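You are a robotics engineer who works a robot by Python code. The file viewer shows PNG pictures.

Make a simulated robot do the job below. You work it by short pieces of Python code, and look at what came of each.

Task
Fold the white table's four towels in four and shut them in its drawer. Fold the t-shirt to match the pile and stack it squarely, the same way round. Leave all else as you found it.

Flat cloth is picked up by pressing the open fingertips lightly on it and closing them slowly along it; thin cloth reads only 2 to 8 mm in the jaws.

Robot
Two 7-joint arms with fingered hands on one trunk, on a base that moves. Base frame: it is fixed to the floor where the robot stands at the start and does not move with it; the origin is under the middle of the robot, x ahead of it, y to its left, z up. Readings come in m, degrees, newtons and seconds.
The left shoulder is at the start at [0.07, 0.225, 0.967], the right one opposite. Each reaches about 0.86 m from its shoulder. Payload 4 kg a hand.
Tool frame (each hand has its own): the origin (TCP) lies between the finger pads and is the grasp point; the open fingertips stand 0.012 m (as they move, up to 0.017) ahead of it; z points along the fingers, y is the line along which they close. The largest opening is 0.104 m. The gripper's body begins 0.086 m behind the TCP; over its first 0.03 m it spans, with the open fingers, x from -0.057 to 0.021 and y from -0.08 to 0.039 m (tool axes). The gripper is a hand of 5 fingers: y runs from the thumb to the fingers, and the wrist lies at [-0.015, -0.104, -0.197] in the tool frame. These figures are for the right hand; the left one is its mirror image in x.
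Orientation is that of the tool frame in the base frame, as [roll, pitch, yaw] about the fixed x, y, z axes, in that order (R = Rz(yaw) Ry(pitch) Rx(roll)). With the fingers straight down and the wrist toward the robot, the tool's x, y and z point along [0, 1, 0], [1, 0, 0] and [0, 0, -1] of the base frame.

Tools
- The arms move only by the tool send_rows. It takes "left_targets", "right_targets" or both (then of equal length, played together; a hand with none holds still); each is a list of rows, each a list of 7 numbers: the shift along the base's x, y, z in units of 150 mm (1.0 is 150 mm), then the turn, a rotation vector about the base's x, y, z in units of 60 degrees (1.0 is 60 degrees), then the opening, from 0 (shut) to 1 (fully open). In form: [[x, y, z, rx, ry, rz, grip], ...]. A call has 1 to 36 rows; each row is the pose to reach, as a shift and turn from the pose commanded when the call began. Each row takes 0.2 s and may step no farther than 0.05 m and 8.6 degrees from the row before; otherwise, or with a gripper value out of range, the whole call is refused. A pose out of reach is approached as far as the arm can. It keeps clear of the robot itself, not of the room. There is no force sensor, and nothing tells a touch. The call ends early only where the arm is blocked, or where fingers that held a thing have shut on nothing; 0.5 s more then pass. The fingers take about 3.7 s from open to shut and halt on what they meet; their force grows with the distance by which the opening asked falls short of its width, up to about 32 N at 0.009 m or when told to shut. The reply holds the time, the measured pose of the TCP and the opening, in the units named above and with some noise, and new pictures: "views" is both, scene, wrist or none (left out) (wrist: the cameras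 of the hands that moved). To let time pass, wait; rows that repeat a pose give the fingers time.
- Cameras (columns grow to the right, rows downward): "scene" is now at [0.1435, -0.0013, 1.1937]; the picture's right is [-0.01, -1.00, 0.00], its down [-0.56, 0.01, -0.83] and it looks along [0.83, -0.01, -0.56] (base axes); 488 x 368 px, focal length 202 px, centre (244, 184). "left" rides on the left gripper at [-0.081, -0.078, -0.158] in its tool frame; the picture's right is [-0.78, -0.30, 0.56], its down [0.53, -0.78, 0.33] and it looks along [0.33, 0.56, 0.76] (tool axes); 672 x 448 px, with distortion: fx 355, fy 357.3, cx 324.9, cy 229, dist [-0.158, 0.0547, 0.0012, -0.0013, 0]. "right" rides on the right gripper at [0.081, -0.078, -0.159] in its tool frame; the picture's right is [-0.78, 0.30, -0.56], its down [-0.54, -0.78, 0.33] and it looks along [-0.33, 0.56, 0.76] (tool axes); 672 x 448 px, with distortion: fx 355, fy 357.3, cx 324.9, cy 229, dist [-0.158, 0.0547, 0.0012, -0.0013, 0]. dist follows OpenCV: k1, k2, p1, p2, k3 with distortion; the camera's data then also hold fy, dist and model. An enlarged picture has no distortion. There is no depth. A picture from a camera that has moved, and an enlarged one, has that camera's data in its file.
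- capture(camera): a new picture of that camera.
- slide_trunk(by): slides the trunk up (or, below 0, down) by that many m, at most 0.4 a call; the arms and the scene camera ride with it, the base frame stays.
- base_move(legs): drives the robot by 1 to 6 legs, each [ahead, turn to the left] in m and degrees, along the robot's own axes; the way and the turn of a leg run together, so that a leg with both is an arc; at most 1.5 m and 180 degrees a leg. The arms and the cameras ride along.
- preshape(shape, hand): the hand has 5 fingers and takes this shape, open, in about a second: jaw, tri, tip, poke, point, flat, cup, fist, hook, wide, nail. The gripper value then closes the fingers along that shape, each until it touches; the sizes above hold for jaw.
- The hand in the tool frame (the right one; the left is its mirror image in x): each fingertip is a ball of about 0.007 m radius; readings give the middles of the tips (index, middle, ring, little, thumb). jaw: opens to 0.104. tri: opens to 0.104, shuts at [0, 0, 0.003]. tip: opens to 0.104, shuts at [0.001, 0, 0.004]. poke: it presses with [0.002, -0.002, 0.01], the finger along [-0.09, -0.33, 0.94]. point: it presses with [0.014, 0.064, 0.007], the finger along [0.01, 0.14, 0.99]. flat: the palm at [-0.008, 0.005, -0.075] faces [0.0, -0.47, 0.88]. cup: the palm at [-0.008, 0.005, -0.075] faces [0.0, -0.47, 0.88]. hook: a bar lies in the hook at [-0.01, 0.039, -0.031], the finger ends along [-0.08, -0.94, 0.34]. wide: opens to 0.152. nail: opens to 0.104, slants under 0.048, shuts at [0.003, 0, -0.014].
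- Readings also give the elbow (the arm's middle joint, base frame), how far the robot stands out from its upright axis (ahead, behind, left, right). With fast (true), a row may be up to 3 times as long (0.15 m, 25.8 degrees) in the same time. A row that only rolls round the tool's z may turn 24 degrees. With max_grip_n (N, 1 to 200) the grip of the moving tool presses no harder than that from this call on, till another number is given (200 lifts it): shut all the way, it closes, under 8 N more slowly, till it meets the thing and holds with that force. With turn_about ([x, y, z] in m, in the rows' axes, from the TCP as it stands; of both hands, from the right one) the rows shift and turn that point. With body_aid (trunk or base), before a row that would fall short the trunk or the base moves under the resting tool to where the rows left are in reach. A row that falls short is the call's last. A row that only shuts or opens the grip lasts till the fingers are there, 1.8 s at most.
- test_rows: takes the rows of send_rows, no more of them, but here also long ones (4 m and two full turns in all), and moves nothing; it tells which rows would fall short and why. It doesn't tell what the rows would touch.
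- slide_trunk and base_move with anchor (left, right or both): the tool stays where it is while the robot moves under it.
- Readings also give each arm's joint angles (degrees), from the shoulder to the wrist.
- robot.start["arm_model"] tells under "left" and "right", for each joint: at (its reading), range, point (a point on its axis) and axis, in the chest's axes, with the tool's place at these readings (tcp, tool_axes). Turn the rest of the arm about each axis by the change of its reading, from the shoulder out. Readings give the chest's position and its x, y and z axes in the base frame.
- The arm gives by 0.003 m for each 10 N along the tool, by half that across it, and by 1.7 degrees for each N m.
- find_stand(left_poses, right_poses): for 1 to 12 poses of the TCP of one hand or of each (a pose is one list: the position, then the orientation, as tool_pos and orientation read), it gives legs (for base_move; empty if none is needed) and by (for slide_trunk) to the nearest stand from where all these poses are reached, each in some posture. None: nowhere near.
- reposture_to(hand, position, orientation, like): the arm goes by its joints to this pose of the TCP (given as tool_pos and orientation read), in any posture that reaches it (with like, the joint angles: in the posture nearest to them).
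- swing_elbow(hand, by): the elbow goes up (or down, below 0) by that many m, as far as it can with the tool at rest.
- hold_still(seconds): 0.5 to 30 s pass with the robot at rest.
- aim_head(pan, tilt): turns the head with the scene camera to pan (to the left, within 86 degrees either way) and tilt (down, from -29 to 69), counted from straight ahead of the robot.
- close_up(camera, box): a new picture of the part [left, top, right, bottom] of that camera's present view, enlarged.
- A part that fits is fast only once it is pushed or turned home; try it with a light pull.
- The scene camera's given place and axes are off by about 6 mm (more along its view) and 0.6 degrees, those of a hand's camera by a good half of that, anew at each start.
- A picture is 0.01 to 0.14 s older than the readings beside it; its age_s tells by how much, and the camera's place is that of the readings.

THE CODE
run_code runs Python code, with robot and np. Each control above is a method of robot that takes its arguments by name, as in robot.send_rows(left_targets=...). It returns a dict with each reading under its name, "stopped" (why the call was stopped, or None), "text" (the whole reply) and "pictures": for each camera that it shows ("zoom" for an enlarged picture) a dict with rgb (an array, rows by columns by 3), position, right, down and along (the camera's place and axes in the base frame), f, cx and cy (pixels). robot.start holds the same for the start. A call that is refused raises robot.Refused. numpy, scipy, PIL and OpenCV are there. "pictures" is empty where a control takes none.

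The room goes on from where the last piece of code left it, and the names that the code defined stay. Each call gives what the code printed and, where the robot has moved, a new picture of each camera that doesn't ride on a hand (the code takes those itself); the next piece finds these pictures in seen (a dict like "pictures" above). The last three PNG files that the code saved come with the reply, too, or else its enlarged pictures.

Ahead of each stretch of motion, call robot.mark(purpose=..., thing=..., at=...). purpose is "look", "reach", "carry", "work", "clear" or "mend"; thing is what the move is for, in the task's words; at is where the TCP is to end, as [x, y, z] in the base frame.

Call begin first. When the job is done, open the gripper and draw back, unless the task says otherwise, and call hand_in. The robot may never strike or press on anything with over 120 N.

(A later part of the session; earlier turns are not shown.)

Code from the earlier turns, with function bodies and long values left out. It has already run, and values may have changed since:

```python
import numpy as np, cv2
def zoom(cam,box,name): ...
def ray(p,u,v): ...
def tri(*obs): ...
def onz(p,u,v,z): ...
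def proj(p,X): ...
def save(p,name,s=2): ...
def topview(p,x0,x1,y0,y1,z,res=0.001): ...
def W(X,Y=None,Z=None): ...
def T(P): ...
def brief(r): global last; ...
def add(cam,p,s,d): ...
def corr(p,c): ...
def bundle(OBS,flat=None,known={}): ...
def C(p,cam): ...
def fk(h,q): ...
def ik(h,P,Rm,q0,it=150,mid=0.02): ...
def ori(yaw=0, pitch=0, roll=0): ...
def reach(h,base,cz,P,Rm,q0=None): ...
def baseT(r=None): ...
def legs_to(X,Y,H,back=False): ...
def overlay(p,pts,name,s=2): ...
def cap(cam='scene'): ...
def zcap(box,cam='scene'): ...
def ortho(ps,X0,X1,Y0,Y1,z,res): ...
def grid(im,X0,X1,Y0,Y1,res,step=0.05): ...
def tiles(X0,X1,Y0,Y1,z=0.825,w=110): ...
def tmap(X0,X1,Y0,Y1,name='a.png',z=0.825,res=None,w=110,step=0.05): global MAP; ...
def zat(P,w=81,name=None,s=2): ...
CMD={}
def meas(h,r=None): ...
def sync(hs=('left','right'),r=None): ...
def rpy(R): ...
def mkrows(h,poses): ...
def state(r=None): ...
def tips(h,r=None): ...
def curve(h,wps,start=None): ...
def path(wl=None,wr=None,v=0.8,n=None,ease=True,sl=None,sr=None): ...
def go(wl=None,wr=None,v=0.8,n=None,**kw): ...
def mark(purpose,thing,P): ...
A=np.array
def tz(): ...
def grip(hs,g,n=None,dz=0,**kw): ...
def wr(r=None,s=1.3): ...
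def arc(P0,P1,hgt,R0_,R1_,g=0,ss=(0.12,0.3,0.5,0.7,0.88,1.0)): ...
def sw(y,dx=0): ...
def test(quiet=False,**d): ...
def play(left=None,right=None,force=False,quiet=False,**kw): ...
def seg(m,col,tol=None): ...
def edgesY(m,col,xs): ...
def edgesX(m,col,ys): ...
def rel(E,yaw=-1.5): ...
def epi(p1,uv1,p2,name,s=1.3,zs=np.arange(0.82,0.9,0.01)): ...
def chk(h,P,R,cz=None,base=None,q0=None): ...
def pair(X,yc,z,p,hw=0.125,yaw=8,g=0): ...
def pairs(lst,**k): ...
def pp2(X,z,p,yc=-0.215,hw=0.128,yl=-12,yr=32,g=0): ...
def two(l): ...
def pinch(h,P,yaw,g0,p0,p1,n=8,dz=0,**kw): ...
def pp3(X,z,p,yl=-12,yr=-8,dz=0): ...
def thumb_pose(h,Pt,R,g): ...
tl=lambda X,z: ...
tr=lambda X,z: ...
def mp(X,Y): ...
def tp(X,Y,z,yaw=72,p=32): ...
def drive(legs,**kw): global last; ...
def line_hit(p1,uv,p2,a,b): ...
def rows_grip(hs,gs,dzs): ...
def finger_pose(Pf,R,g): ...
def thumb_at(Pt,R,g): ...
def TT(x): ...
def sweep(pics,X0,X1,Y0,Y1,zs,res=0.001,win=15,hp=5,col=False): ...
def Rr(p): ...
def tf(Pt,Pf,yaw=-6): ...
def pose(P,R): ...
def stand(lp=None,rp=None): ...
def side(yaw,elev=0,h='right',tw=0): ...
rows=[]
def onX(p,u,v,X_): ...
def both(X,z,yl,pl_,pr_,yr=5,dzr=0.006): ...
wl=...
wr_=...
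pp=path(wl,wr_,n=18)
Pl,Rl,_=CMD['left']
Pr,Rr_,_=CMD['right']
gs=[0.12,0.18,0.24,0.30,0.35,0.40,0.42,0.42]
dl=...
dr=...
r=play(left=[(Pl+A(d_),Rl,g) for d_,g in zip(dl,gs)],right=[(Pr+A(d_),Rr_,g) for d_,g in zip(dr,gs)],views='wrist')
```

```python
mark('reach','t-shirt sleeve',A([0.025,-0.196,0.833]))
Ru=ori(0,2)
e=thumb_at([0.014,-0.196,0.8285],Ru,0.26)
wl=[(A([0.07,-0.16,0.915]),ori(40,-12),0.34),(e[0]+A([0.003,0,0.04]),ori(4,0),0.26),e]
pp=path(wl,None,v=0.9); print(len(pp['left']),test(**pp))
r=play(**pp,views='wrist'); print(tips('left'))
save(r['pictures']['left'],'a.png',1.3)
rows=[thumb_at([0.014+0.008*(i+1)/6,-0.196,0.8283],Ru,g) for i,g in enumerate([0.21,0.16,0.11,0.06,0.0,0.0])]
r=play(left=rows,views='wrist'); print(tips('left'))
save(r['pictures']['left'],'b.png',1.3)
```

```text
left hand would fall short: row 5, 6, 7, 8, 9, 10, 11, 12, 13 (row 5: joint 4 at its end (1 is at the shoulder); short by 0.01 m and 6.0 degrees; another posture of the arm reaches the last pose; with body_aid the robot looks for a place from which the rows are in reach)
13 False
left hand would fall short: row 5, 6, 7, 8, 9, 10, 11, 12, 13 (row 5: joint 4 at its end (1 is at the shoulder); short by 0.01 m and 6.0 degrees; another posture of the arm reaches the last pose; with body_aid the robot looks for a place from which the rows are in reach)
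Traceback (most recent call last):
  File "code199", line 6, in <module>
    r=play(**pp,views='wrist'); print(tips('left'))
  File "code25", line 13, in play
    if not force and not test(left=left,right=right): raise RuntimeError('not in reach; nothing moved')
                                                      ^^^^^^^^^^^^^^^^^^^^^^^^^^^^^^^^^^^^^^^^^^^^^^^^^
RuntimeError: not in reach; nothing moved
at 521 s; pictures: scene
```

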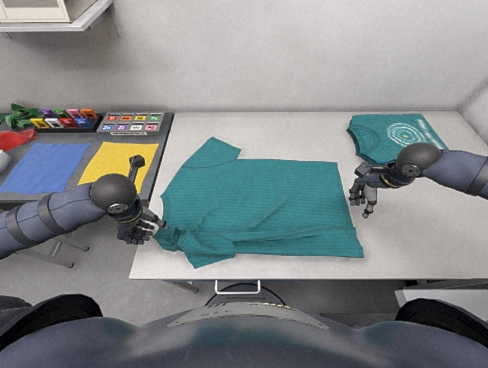

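```python
r=robot.slide_trunk(by=0.06); last=r; sync(); state()
wl=[(A([0.08,-0.16,0.92]),ori(42,-12),0.34),(e[0]+A([0.004,0,0.035]),ori(4,0),0.26),e]
pp=path(wl,None,v=0.9); print(len(pp['left']),test(**pp))
r=play(**pp,views='wrist'); print(tips('left'))
save(r['pictures']['left'],'a.png',1.3)
```

```text
left [ 0.1149 -0.0976  0.9812] err mm [0. 0. 0.] deg 0.0 w 0.0413 elb [-0.05  0.17  1.2 ] q [28, 65, -54, 137, 54, -101, 151]
right [ 0.1809 -0.6876  0.9781] err mm [0. 0. 0.] deg 0.0 w 0.0425 elb [-0.04 -0.89  1.32] q [81, 75, -106, 116, 70, -62, 42]
t 521.9 cz 1.3362 stopped None
13 True
left [ 0.0347 -0.1956  0.8337] err mm [-0.7  0.4  1.5] deg 0.5 w 0.0265 elb [-0.03  0.11  1.13] q [28, 48, -109, 127, -25, -85, 107]
right [ 0.1809 -0.6879  0.9787] err mm [ 0.  -0.2  0.6] deg 0.0 w 0.0425 elb [-0.04 -0.89  1.32] q [81, 75, -106, 116, 70, -62, 42]
t 525.0 cz 1.3362 stopped None
[[ 0.0563 -0.2014  0.8304]
 [ 0.0546 -0.184   0.8303]
 [ 0.0563 -0.1685  0.8351]
 [ 0.0566 -0.154   0.847 ]
 [ 0.0138 -0.1957  0.8303]]
at 525 s; pictures: scene, a.png
```

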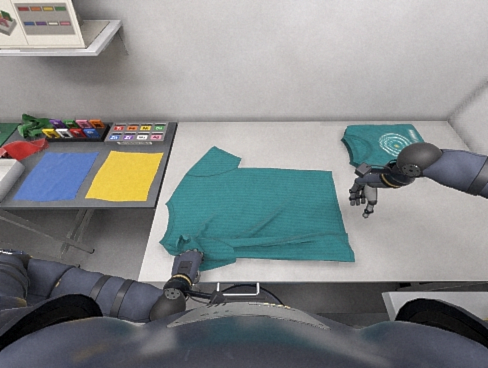

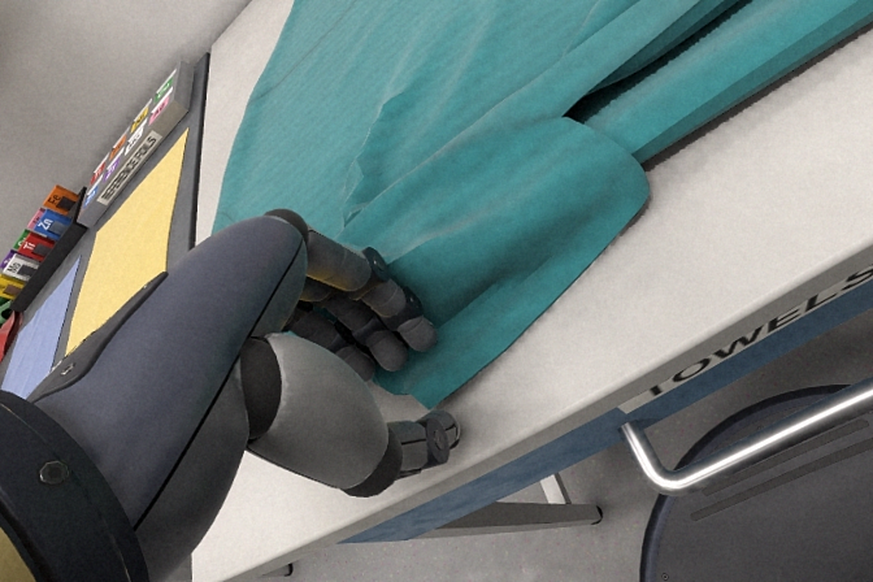

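```python
Ru=ori(0,4)
rows=[thumb_at([0.014+0.010*(i+1)/6,-0.196,0.8275],Ru,g) for i,g in enumerate([0.21,0.16,0.11,0.06,0.0,0.0])]
r=play(left=rows,views='wrist'); print(tips('left'))
save(r['pictures']['left'],'a.png',1.3)
mark('work','t-shirt sleeve',A([0.27,-0.197,0.86]))
wl=[(A([0.04,-0.196,0.862]),ori(0,0),0),(A([0.085,-0.196,0.925]),ori(0,-8),0)]
r=go(wl,None,v=0.5,views='wrist')
save(r['pictures']['left'],'b.png',1.3)
```

```text
left [ 0.0315 -0.1962  0.8325] err mm [-0.3 -0.2  1.4] deg 0.3 w 0.0055 elb [-0.04  0.11  1.12] q [27, 48, -110, 127, -29, -86, 108]
right [ 0.1808 -0.6878  0.9787] err mm [-0.1 -0.2  0.6] deg 0.0 w 0.0425 elb [-0.04 -0.89  1.32] q [81, 75, -106, 116, 70, -62, 42]
t 527.2 cz 1.3361 stopped None
[[ 0.0404 -0.1995  0.8295]
 [ 0.041  -0.184   0.8304]
 [ 0.0373 -0.1702  0.8324]
 [ 0.0377 -0.1534  0.8445]
 [ 0.0308 -0.1941  0.8351]]
left [ 0.0851 -0.1959  0.926 ] err mm [0.1 0.1 1. ] deg 0.2 w 0.0008 elb [0.01 0.13 1.18] q [43, 53, -97, 141, 8, -87, 94]
right [ 0.181  -0.6879  0.9787] err mm [ 0.1 -0.2  0.6] deg 0.0 w 0.0425 elb [-0.04 -0.89  1.32] q [81, 75, -106, 116, 70, -63, 42]
t 529.2 cz 1.3352 stopped None
at 529 s; pictures: scene, a.png, b.png
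```

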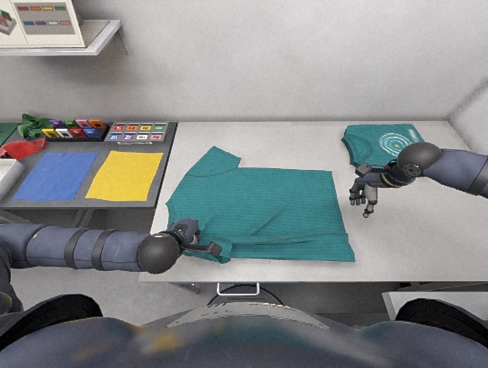

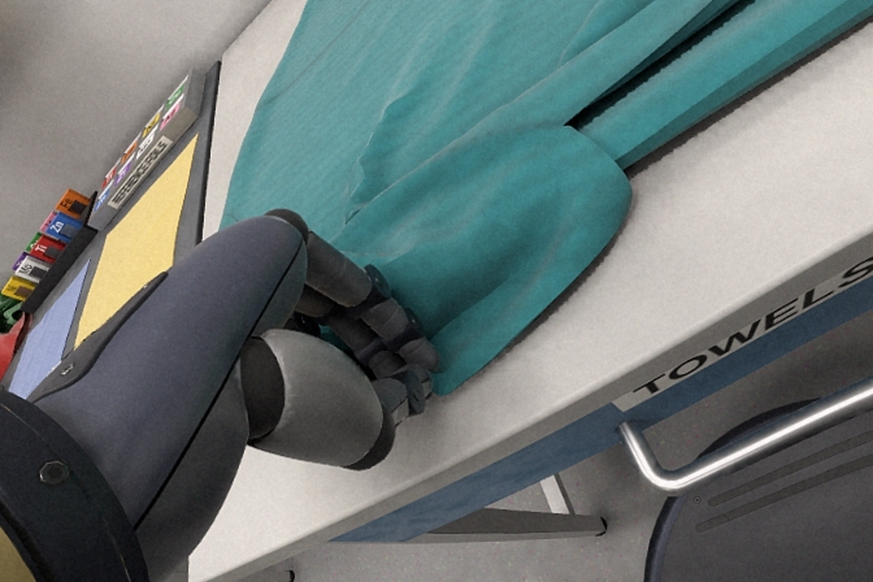

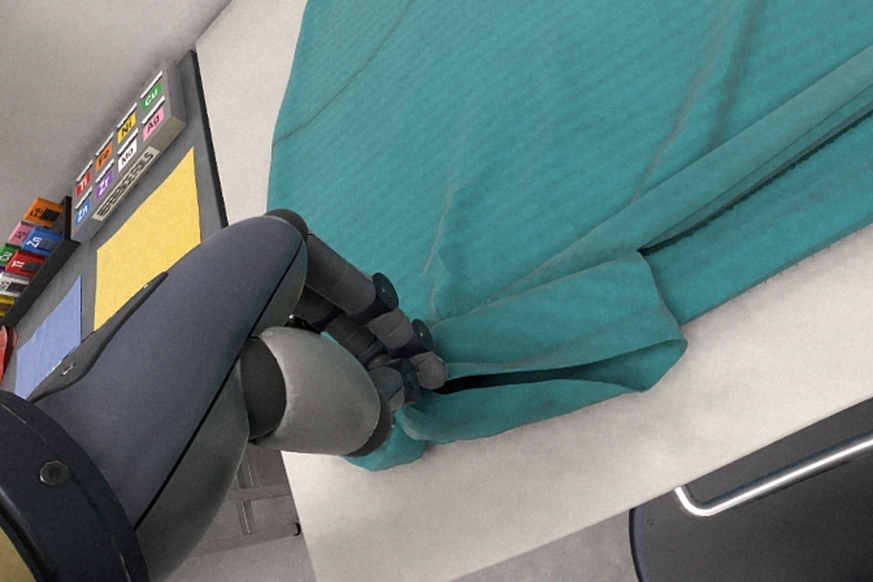

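```python
save(zcap([250,230,440,380],'left'),'a.png',1.4)
zat(A([0.09,-0.21,0.87]),91,'z.png')
```

```text
at 530 s; pictures: a.png, z.png
```

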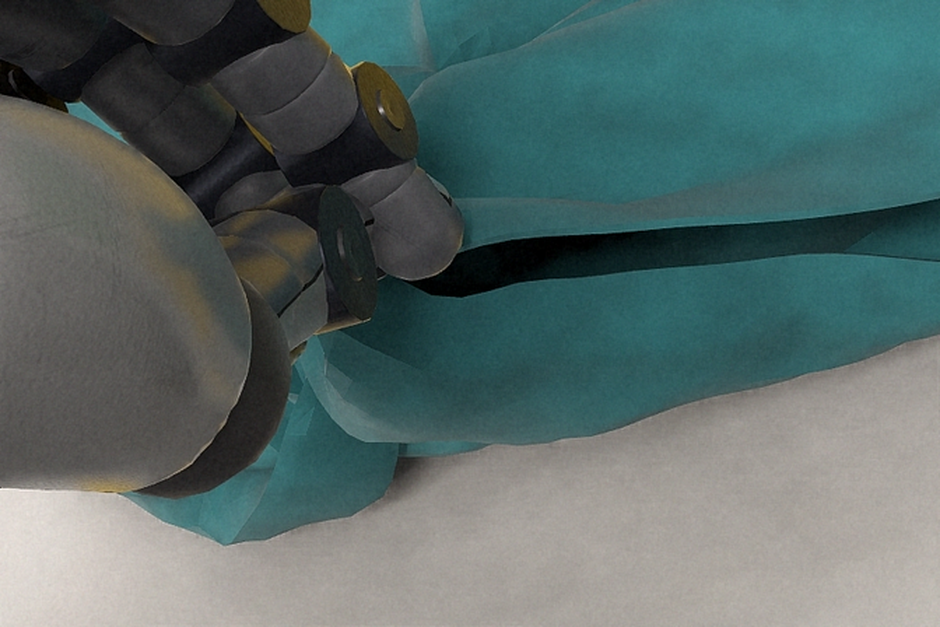

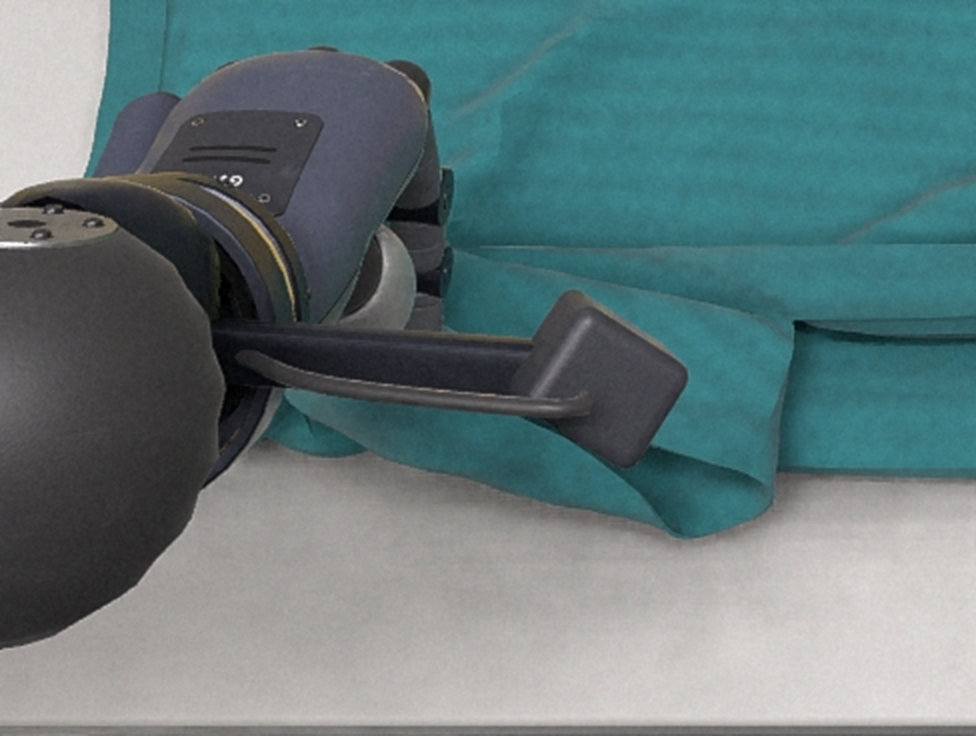

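```python
wl=[(A([0.13,-0.196,0.985]),ori(0,-12),0),(A([0.20,-0.196,0.965]),ori(0,-20),0),(A([0.25,-0.196,0.905]),ori(0,-27),0),(A([0.268,-0.196,0.868]),ori(0,-30),0)]
r=go(wl,None,n=12,views='wrist')
save(r['pictures']['left'],'a.png',1.3)
m=tmap(-0.03,0.45,-0.5,0.02,'m.png',z=0.83,step=0.05)
```

```text
left [ 0.2684 -0.1957  0.8694] err mm [0.4 0.3 1.4] deg 0.3 w 0.0006 elb [0.1  0.06 1.18] q [56, 36, -85, 89, 56, -71, 58]
right [ 0.1811 -0.6879  0.9786] err mm [ 0.2 -0.3  0.5] deg 0.0 w 0.0425 elb [-0.04 -0.89  1.32] q [81, 75, -106, 116, 70, -62, 42]
t 532.5 cz 1.3361 stopped None
at 533 s; pictures: scene, a.png, m.png
```

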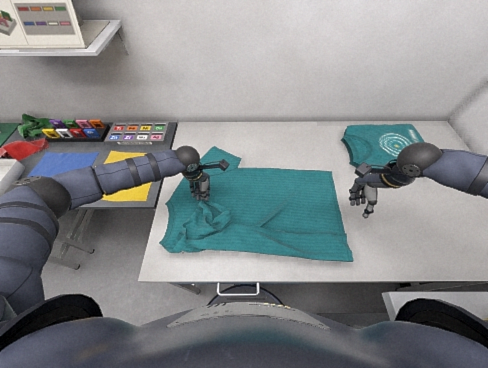

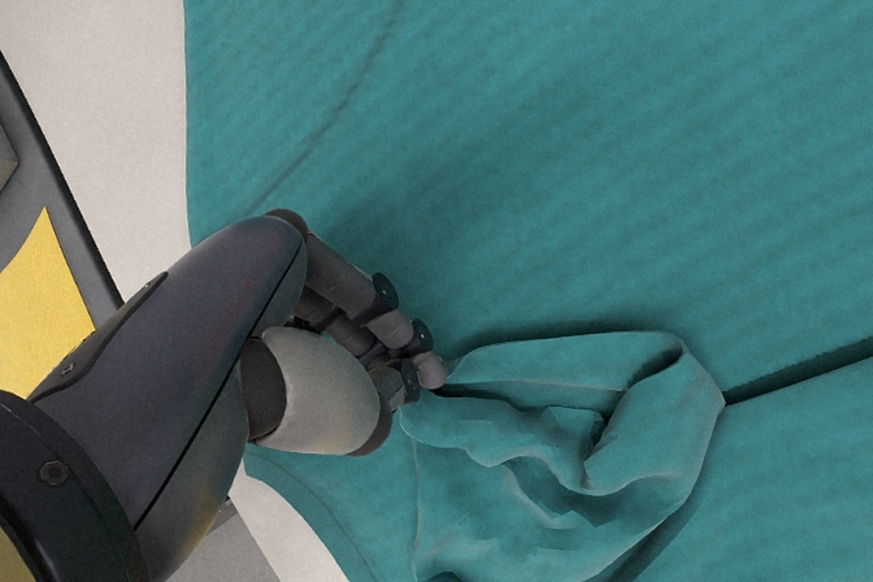

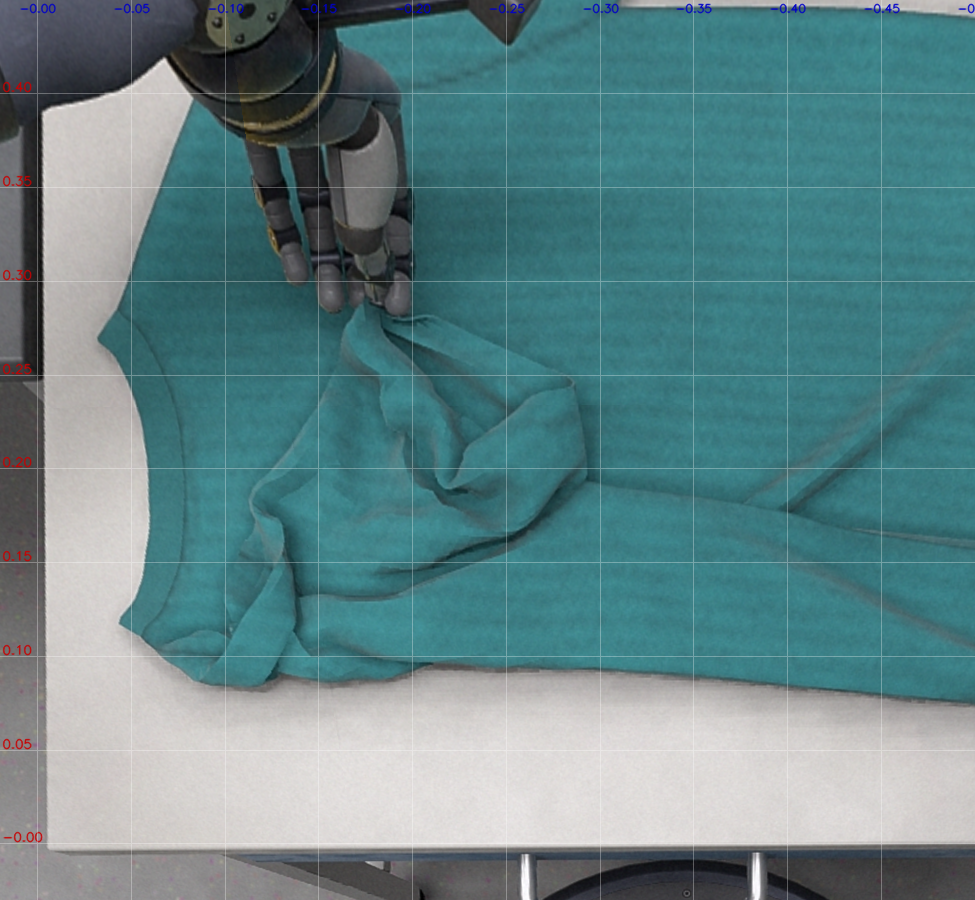

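```python
import inspect
print(state())
p=cap('scene'); save(p,'sc.png',2)
```

```text
left [ 0.2684 -0.1957  0.8694] err mm [0.4 0.3 1.4] deg 0.3 w 0.0006 elb [0.1  0.06 1.18] q [56, 36, -85, 89, 56, -71, 58]
right [ 0.1811 -0.6879  0.9786] err mm [ 0.2 -0.3  0.5] deg 0.0 w 0.0425 elb [-0.04 -0.89  1.32] q [81, 75, -106, 116, 70, -62, 42]
t 532.5 cz 1.3361 stopped None
None
at 533 s; pictures: sc.png
```

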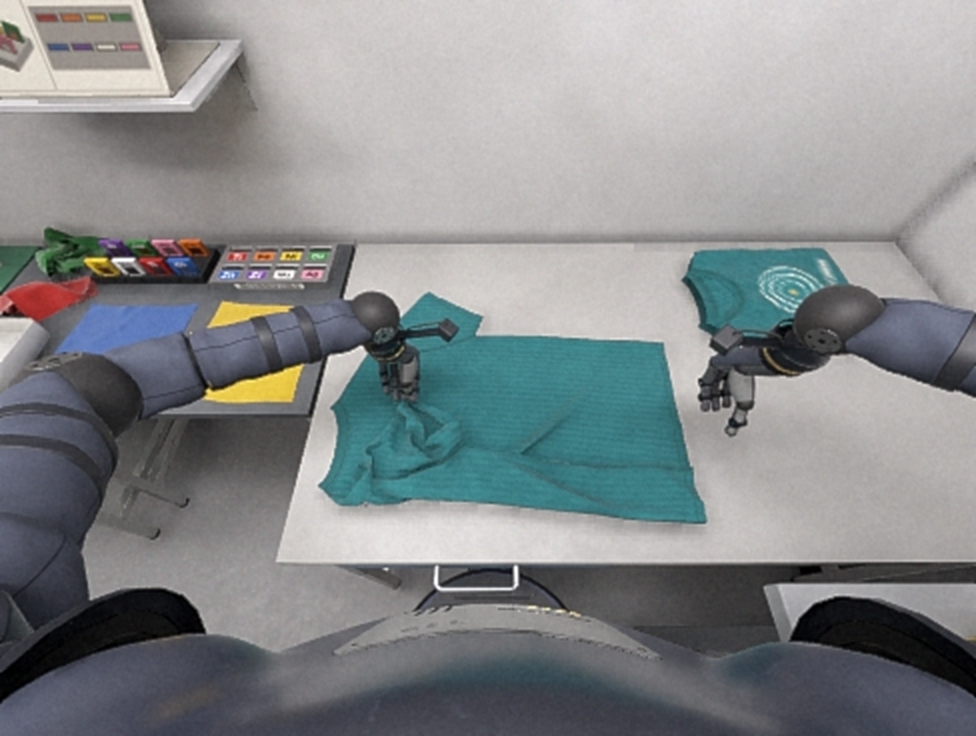

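```python
tmap(0.0,0.62,-0.78,0.02,'a.png',z=0.828)
zat([0.17,-0.2,0.84],w=110,name='b.png',s=2)
p=cap('left'); save(p,'c.png',1.5)
print(tips('left'))
```

```text
[[ 0.2688 -0.2017  0.8669]
 [ 0.2723 -0.1827  0.8619]
 [ 0.2706 -0.169   0.8688]
 [ 0.2786 -0.1541  0.8786]
 [ 0.2753 -0.1922  0.8678]]
at 533 s; pictures: a.png, b.png, c.png
```

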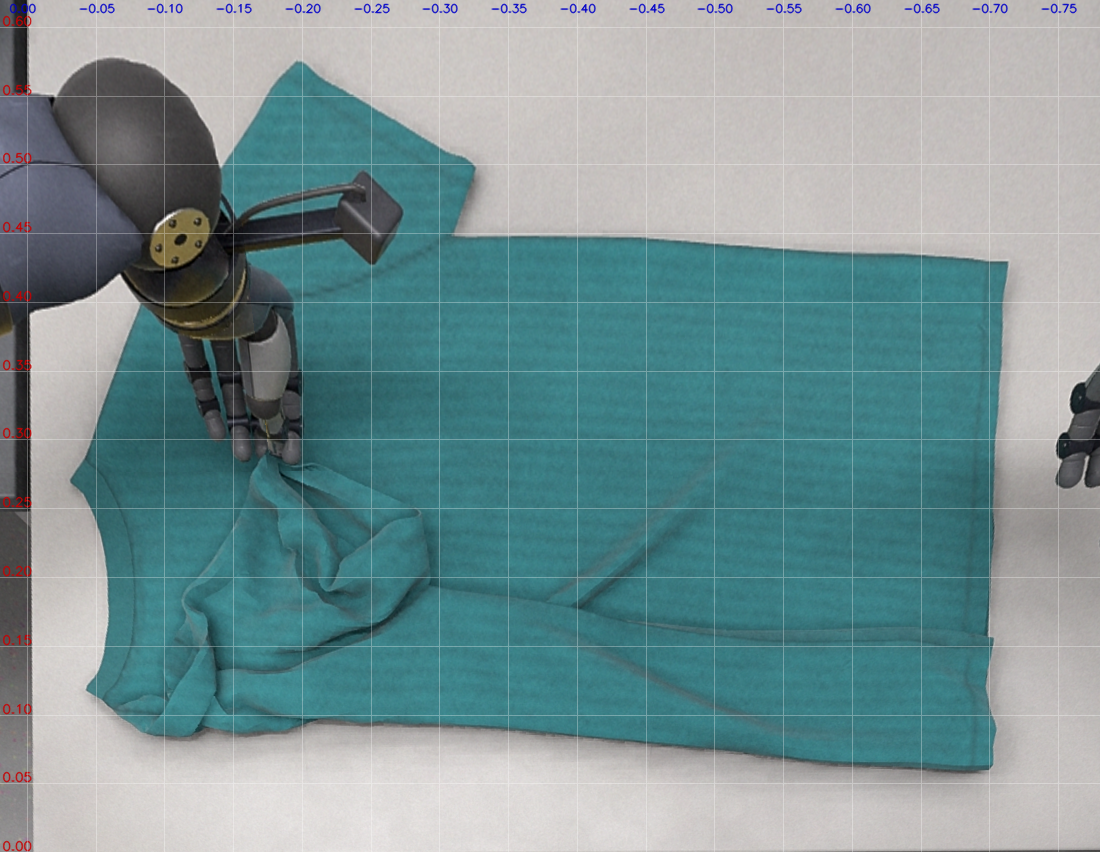

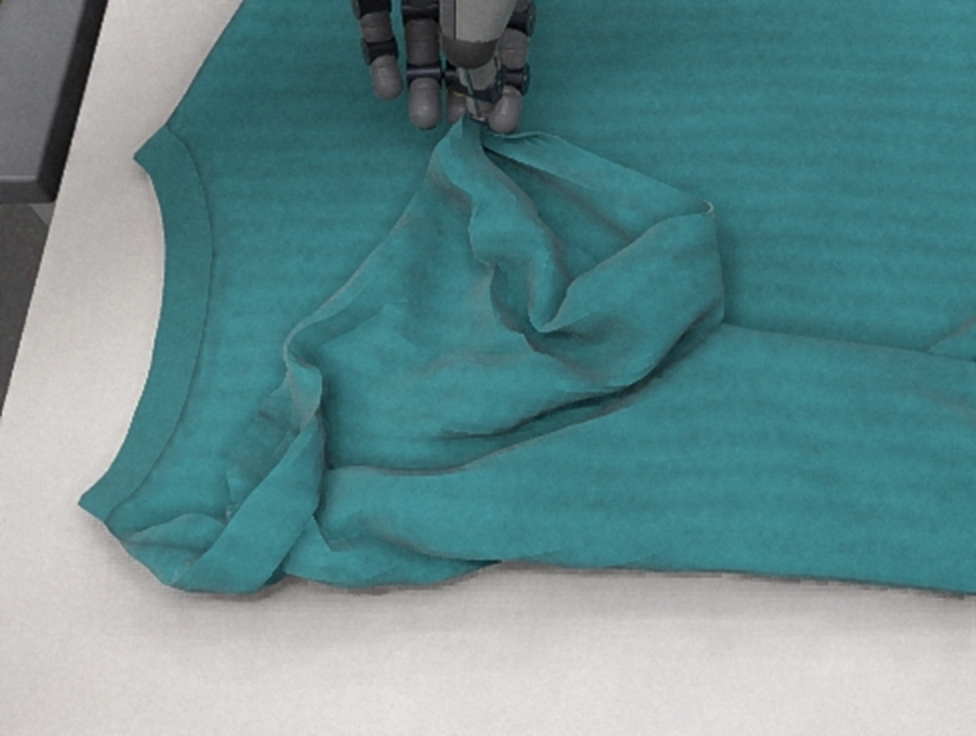

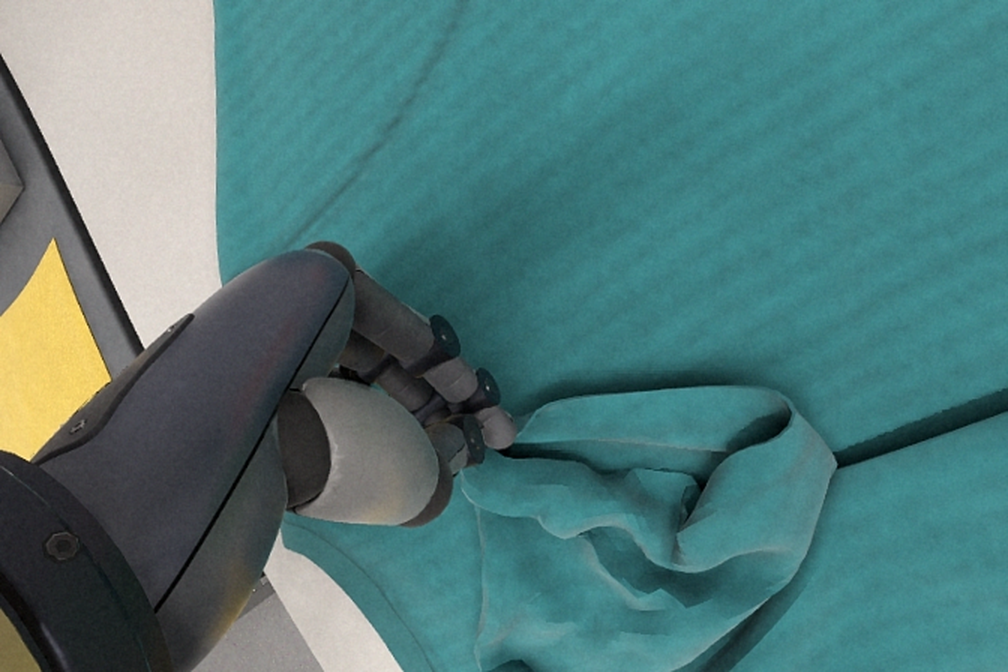

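```python
b=[-0.33,-0.347,0]
q=None
for P,pt in [((0.268,-0.196,0.869),-30),((0.19,-0.197,0.98),-30),((0.06,-0.197,1.04),-30),((-0.03,-0.197,1.03),-35),((0.2,-0.197,1.0),-25),((0.29,-0.197,0.86),-20)]:
    q=chk('left',A(P),ori(0,pt),base=b,q0=q)
mark('mend','t-shirt near sleeve',[0.05,-0.197,1.04])
r=drive([[-0.12,0]],anchor='left')
state()
r=go(wl=[(A([0.19,-0.197,0.98]),ori(0,-30),0),(A([0.05,-0.197,1.04]),ori(0,-30),0)],v=0.5,views='both')
state()
zat([0.15,-0.3,0.88],w=200,name='b.png',s=2)
save(r['pictures']['left'],'c.png',1.5)
p=cap('right'); save(p,'a.png',1.5)
```

```text
left [ 0.268 -0.196  0.869] e 0.0 [ 62.  19. -82.  52.  66. -67.  36.] [ 0.02 -0.03  1.19]
left [ 0.19  -0.197  0.98 ] e 0.0 [ 68.  36. -81.  90.  66. -82.  54.] [-0.    0.05  1.23]
left [ 0.06  -0.197  1.04 ] e 0.0 [ 68.  48. -79. 123.  68. -91.  73.] [-0.04  0.11  1.25]
left [-0.03  -0.197  1.03 ] e 0.0 [ 64.  51. -81. 136.  68. -93.  83.] [-0.06  0.12  1.24]
left [ 0.2   -0.197  1.   ] e 0.0 [ 69.  37. -80.  94.  63. -81.  56.] [-0.    0.06  1.24]
left [ 0.29  -0.197  0.86 ] e 0.0 [ 61.  21. -83.  57.  57. -59.  42.] [ 0.01 -0.02  1.18]
base [-0.3234 -0.3438 -0.3   ] stopped None
left [ 0.2713 -0.1959  0.8696] err mm [0. 0. 0.] deg 0.0 w 0.0006 elb [ 0.03 -0.03  1.19] q [61, 20, -80, 54, 64, -68, 36]
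right [ 0.0637 -0.6873  0.9789] err mm [0. 0. 0.] deg 0.0 w 0.0425 elb [-0.16 -0.89  1.32] q [81, 75, -106, 116, 70, -62, 42]
t 535.8 cz 1.3361 stopped None
left [ 0.0499 -0.1959  1.0394] err mm [-0.1  1.1 -0.6] deg 0.3 w 0.0006 elb [-0.04  0.11  1.24] q [65, 49, -77, 126, 67, -93, 74]
right [ 0.0645 -0.6876  0.9786] err mm [ 0.8 -0.2 -0.3] deg 0.1 w 0.0425 elb [-0.16 -0.89  1.32] q [81, 75, -106, 116, 70, -62, 42]
t 539.3 cz 1.3365 stopped None
left [ 0.0499 -0.1959  1.0394] err mm [-0.1  1.1 -0.6] deg 0.3 w 0.0006 elb [-0.04  0.11  1.24] q [65, 49, -77, 126, 67, -93, 74]
right [ 0.0645 -0.6876  0.9786] err mm [ 0.8 -0.2 -0.3] deg 0.1 w 0.0425 elb [-0.16 -0.89  1.32] q [81, 75, -106, 116, 70, -62, 42]
t 539.3 cz 1.3365 stopped None
at 540 s; pictures: scene, b.png, c.png, a.png
```

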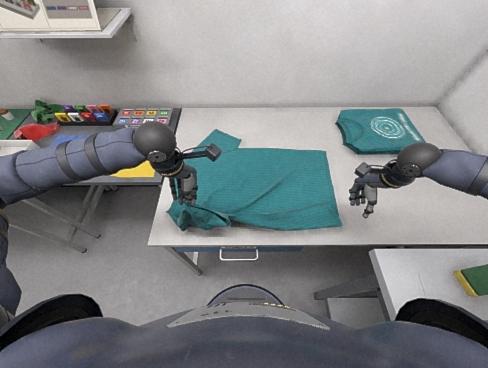

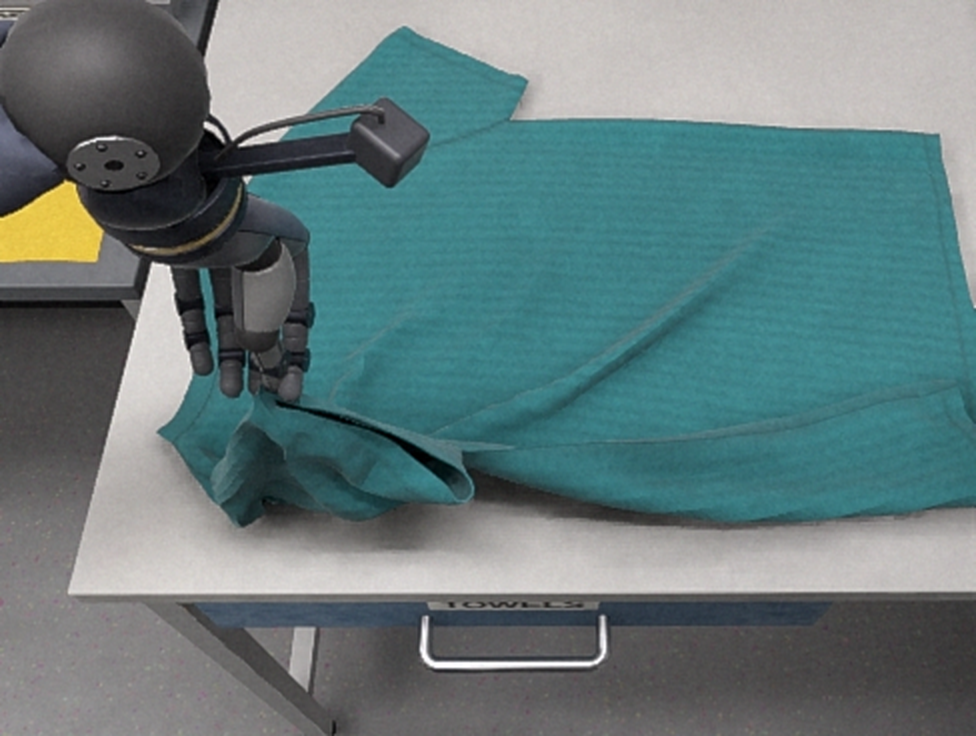

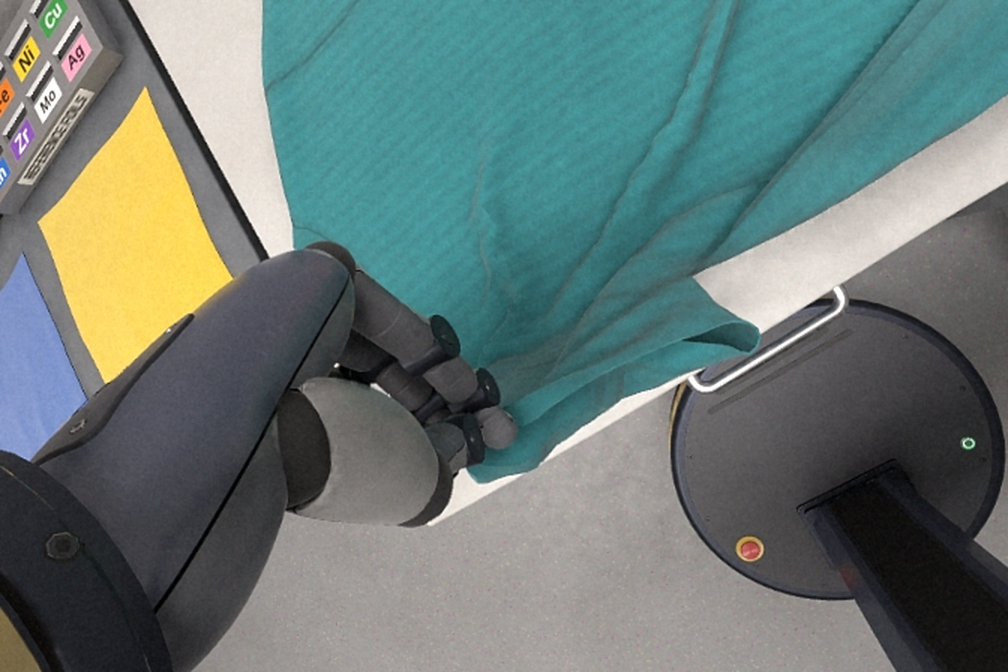

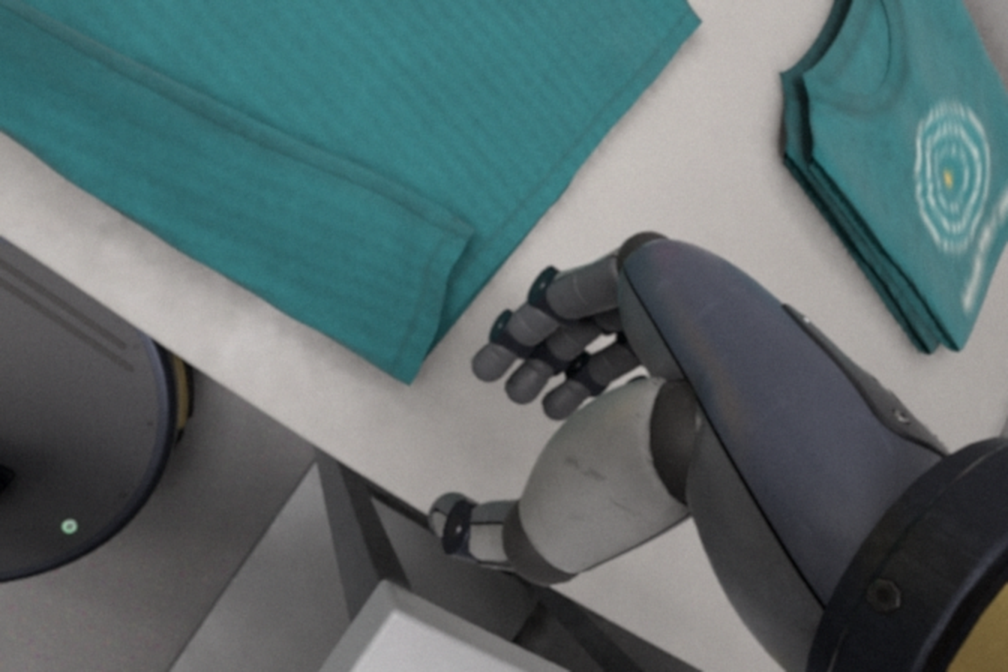

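```python
r=go(wl=[(A([-0.045,-0.19,1.015]),ori(0,-30),0)],v=0.4,views='wrist')
state()
tmap(-0.1,0.62,-0.78,0.02,'a.png',z=0.828)
save(r['pictures']['left'],'c.png',1.5)
zat([0.15,-0.3,0.88],w=200,name='b.png',s=2)
```

```text
left [-0.0455 -0.189   1.0151] err mm [-0.5  1.   0.1] deg 0.2 w 0.0006 elb [-0.07  0.13  1.23] q [57, 54, -81, 143, 57, -94, 86]
right [ 0.0645 -0.6875  0.9787] err mm [ 0.8 -0.1 -0.2] deg 0.1 w 0.0425 elb [-0.16 -0.89  1.32] q [81, 75, -106, 116, 70, -62, 42]
t 541.3 cz 1.3365 stopped None
left [-0.0455 -0.189   1.0151] err mm [-0.5  1.   0.1] deg 0.2 w 0.0006 elb [-0.07  0.13  1.23] q [57, 54, -81, 143, 57, -94, 86]
right [ 0.0645 -0.6875  0.9787] err mm [ 0.8 -0.1 -0.2] deg 0.1 w 0.0425 elb [-0.16 -0.89  1.32] q [81, 75, -106, 116, 70, -62, 42]
t 541.3 cz 1.3365 stopped None
at 541 s; pictures: scene, a.png, c.png, b.png
```

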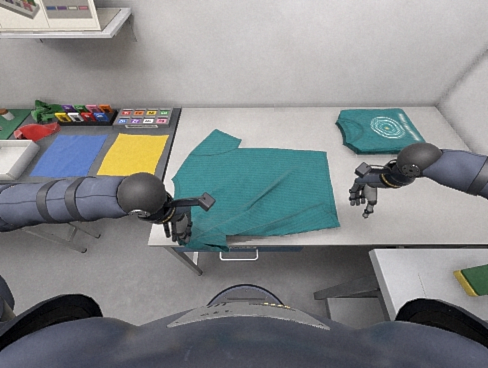

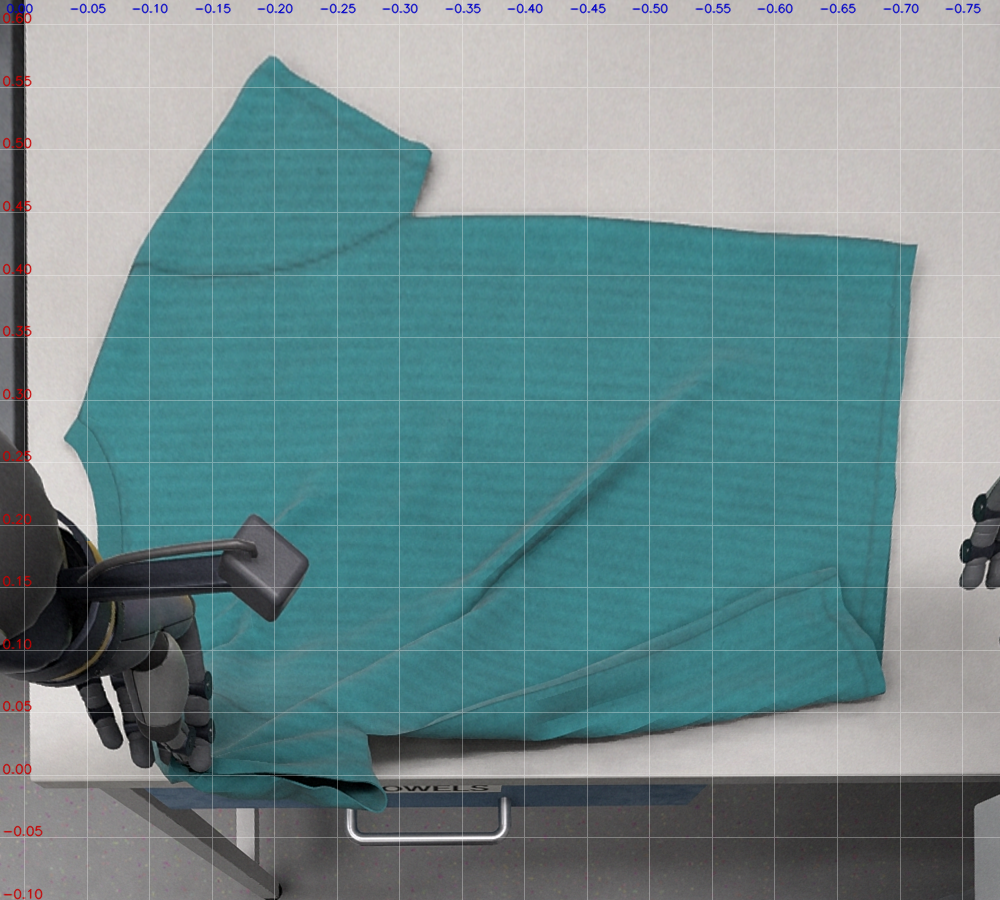

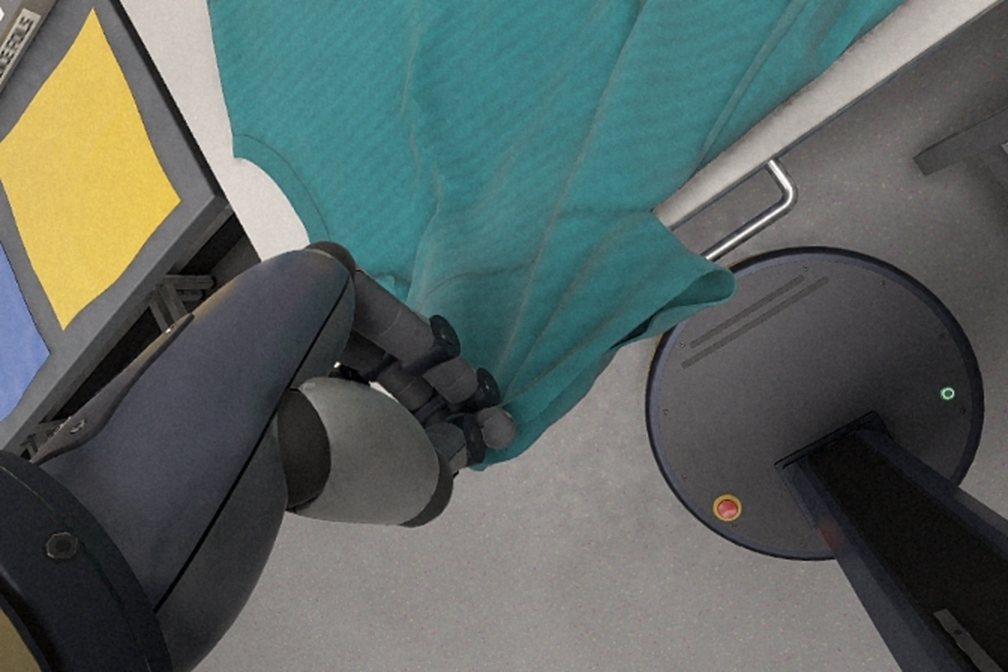

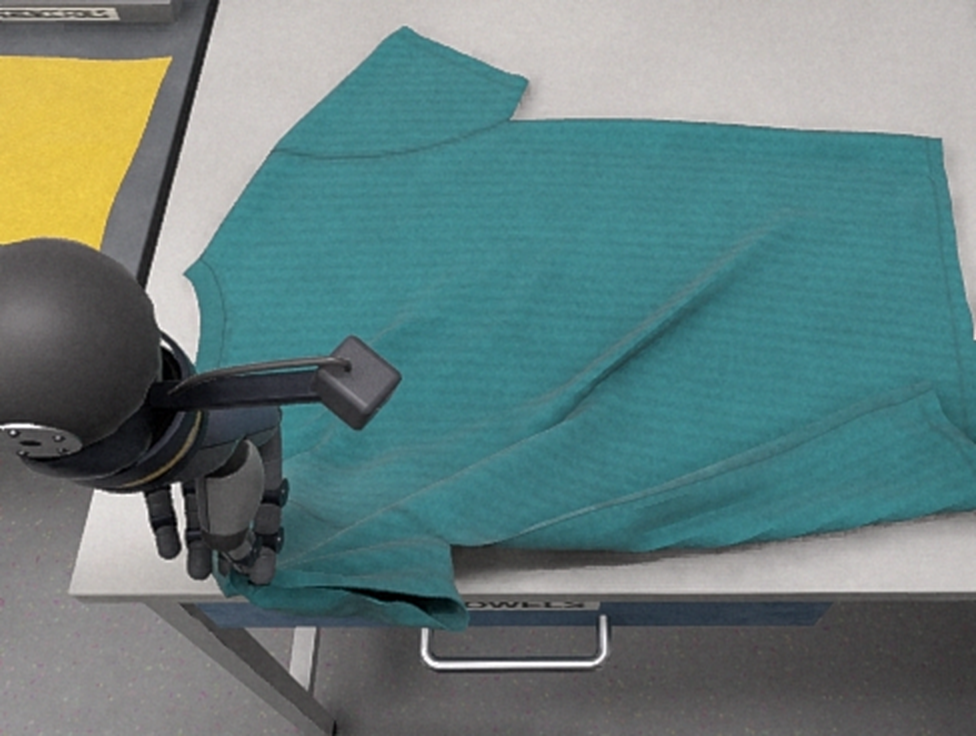

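```python
p=cap('right'); save(p,'a.png',1.5)
pr=p
zs=zat([0.12,-0.63,0.84],w=81,name='b.png',s=2)
u,v=proj(pr,W([0.13,-0.65,0.835]))[0];print(u,v)
zr=zcap([u-130,v-87,u+130,v+87],'right');save(zr,'c.png',1.5)
```

```text
278.97822171246264 172.80832985935183
at 541 s; pictures: a.png, b.png, c.png
```

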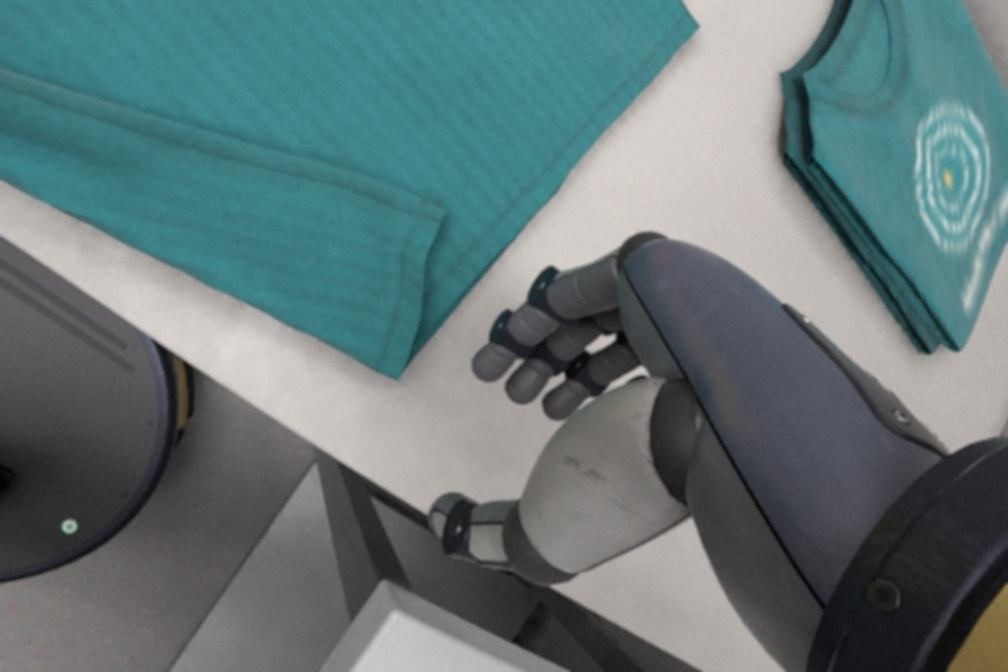

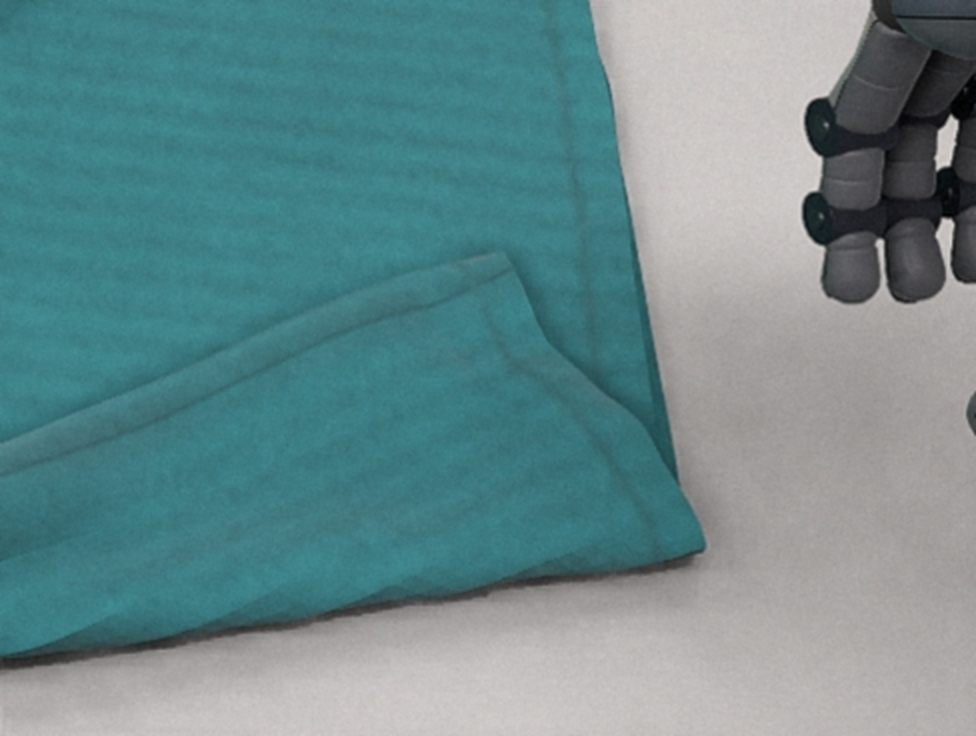

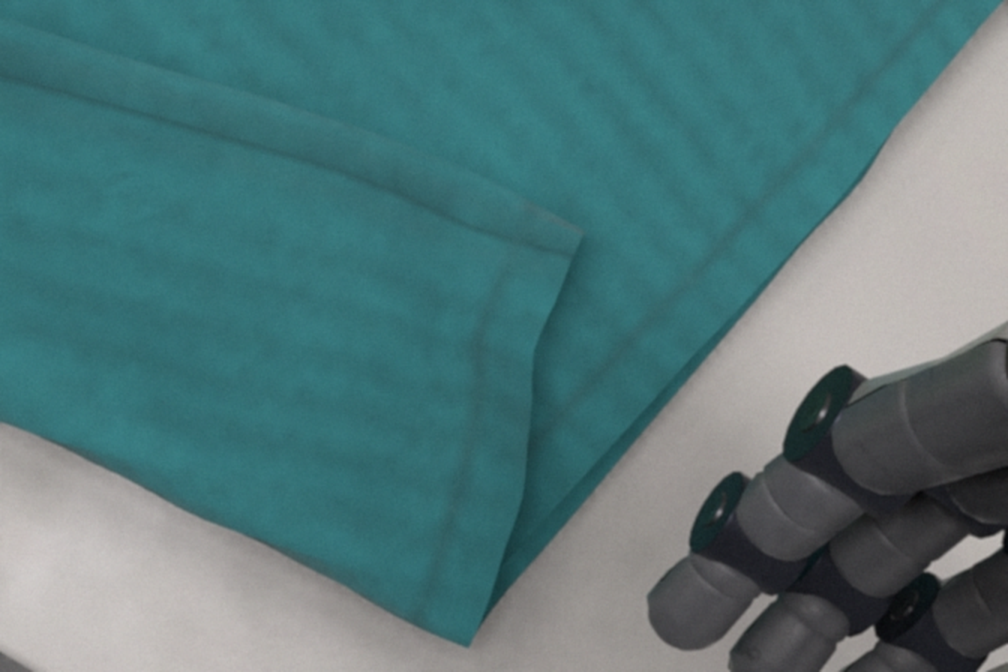

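```python
for a,b in [((505,253),(583,232)),((705,546),(468,646)),((548,343),(534,355)),((640,420),(523,497))]:
    print(TT(tri((zs,a[0]/2,a[1]/2),(zr,b[0]/1.5,b[1]/1.5))))
```

```text
(array([ 0.1638, -0.6459,  0.8338]), [0.0007, 0.0007])
(array([ 0.0637, -0.6838,  0.837 ]), [0.0, 0.0])
(array([ 0.1327, -0.6545,  0.8309]), [0.0002, 0.0002])
(array([ 0.1008, -0.671 ,  0.8441]), [0.0003, 0.0003])
at 541 s; pictures: none, as the robot has not moved
```

```python
def edge3(p1,uv1,p2,poly,zs_=np.arange(0.822,0.92,0.001)):
    poly=A(poly,float)
    out=[]
    for u,v in uv1:
        best=None
        for z in zs_:
            Pb=onz(p1,u,v,z);w=A(proj(p2,Pb)[0])
            d=min(np.linalg.norm(w-(a+np.clip(np.dot(w-a,b-a)/np.dot(b-a,b-a),0,1)*(b-a))) for a,b in zip(poly[:-1],poly[1:]))
            if best is None or d<best[0]: best=(d,T(Pb))
        out.append(best[1]);print(np.round(best[1],4),round(best[0],2))
    return out
# seam line
s1=A([(510,274),(440,302),(380,316),(300,349),(200,393),(100,434),(5,470)])/2
s2=A([(575,257),(500,240),(400,197),(300,160),(200,130),(100,100),(0,77)])/1.5
edge3(zs,s1,zr,s2);print()
s1=A([(505,253),(440,262),(380,277),(300,305),(200,357),(100,402)])/2
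s2=A([(583,232),(500,185),(400,140),(300,108),(200,78),(100,50),(0,15)])/1.5
_=edge3(zs,s1,zr,s2)
```

```text
[ 0.1592 -0.6492  0.827 ] 2.86
[ 0.1476 -0.6236  0.83  ] 0.09
[ 0.1357 -0.5985  0.844 ] 0.07
[ 0.1253 -0.5725  0.842 ] 0.05
[ 0.1018 -0.5341  0.861 ] 0.63
[ 0.1055 -0.5121  0.822 ] 43.04
[ 0.0934 -0.4813  0.822 ] 164.62

[ 0.1631 -0.6461  0.834 ] 3.63
[ 0.1603 -0.6251  0.833 ] 0.11
[ 0.1513 -0.6024  0.84  ] 0.14
[ 0.1245 -0.5642  0.874 ] 0.02
[ 0.1211 -0.5404  0.845 ] 0.07
[ 0.1163 -0.5134  0.822 ] 11.55
at 541 s; pictures: none, as the robot has not moved
```

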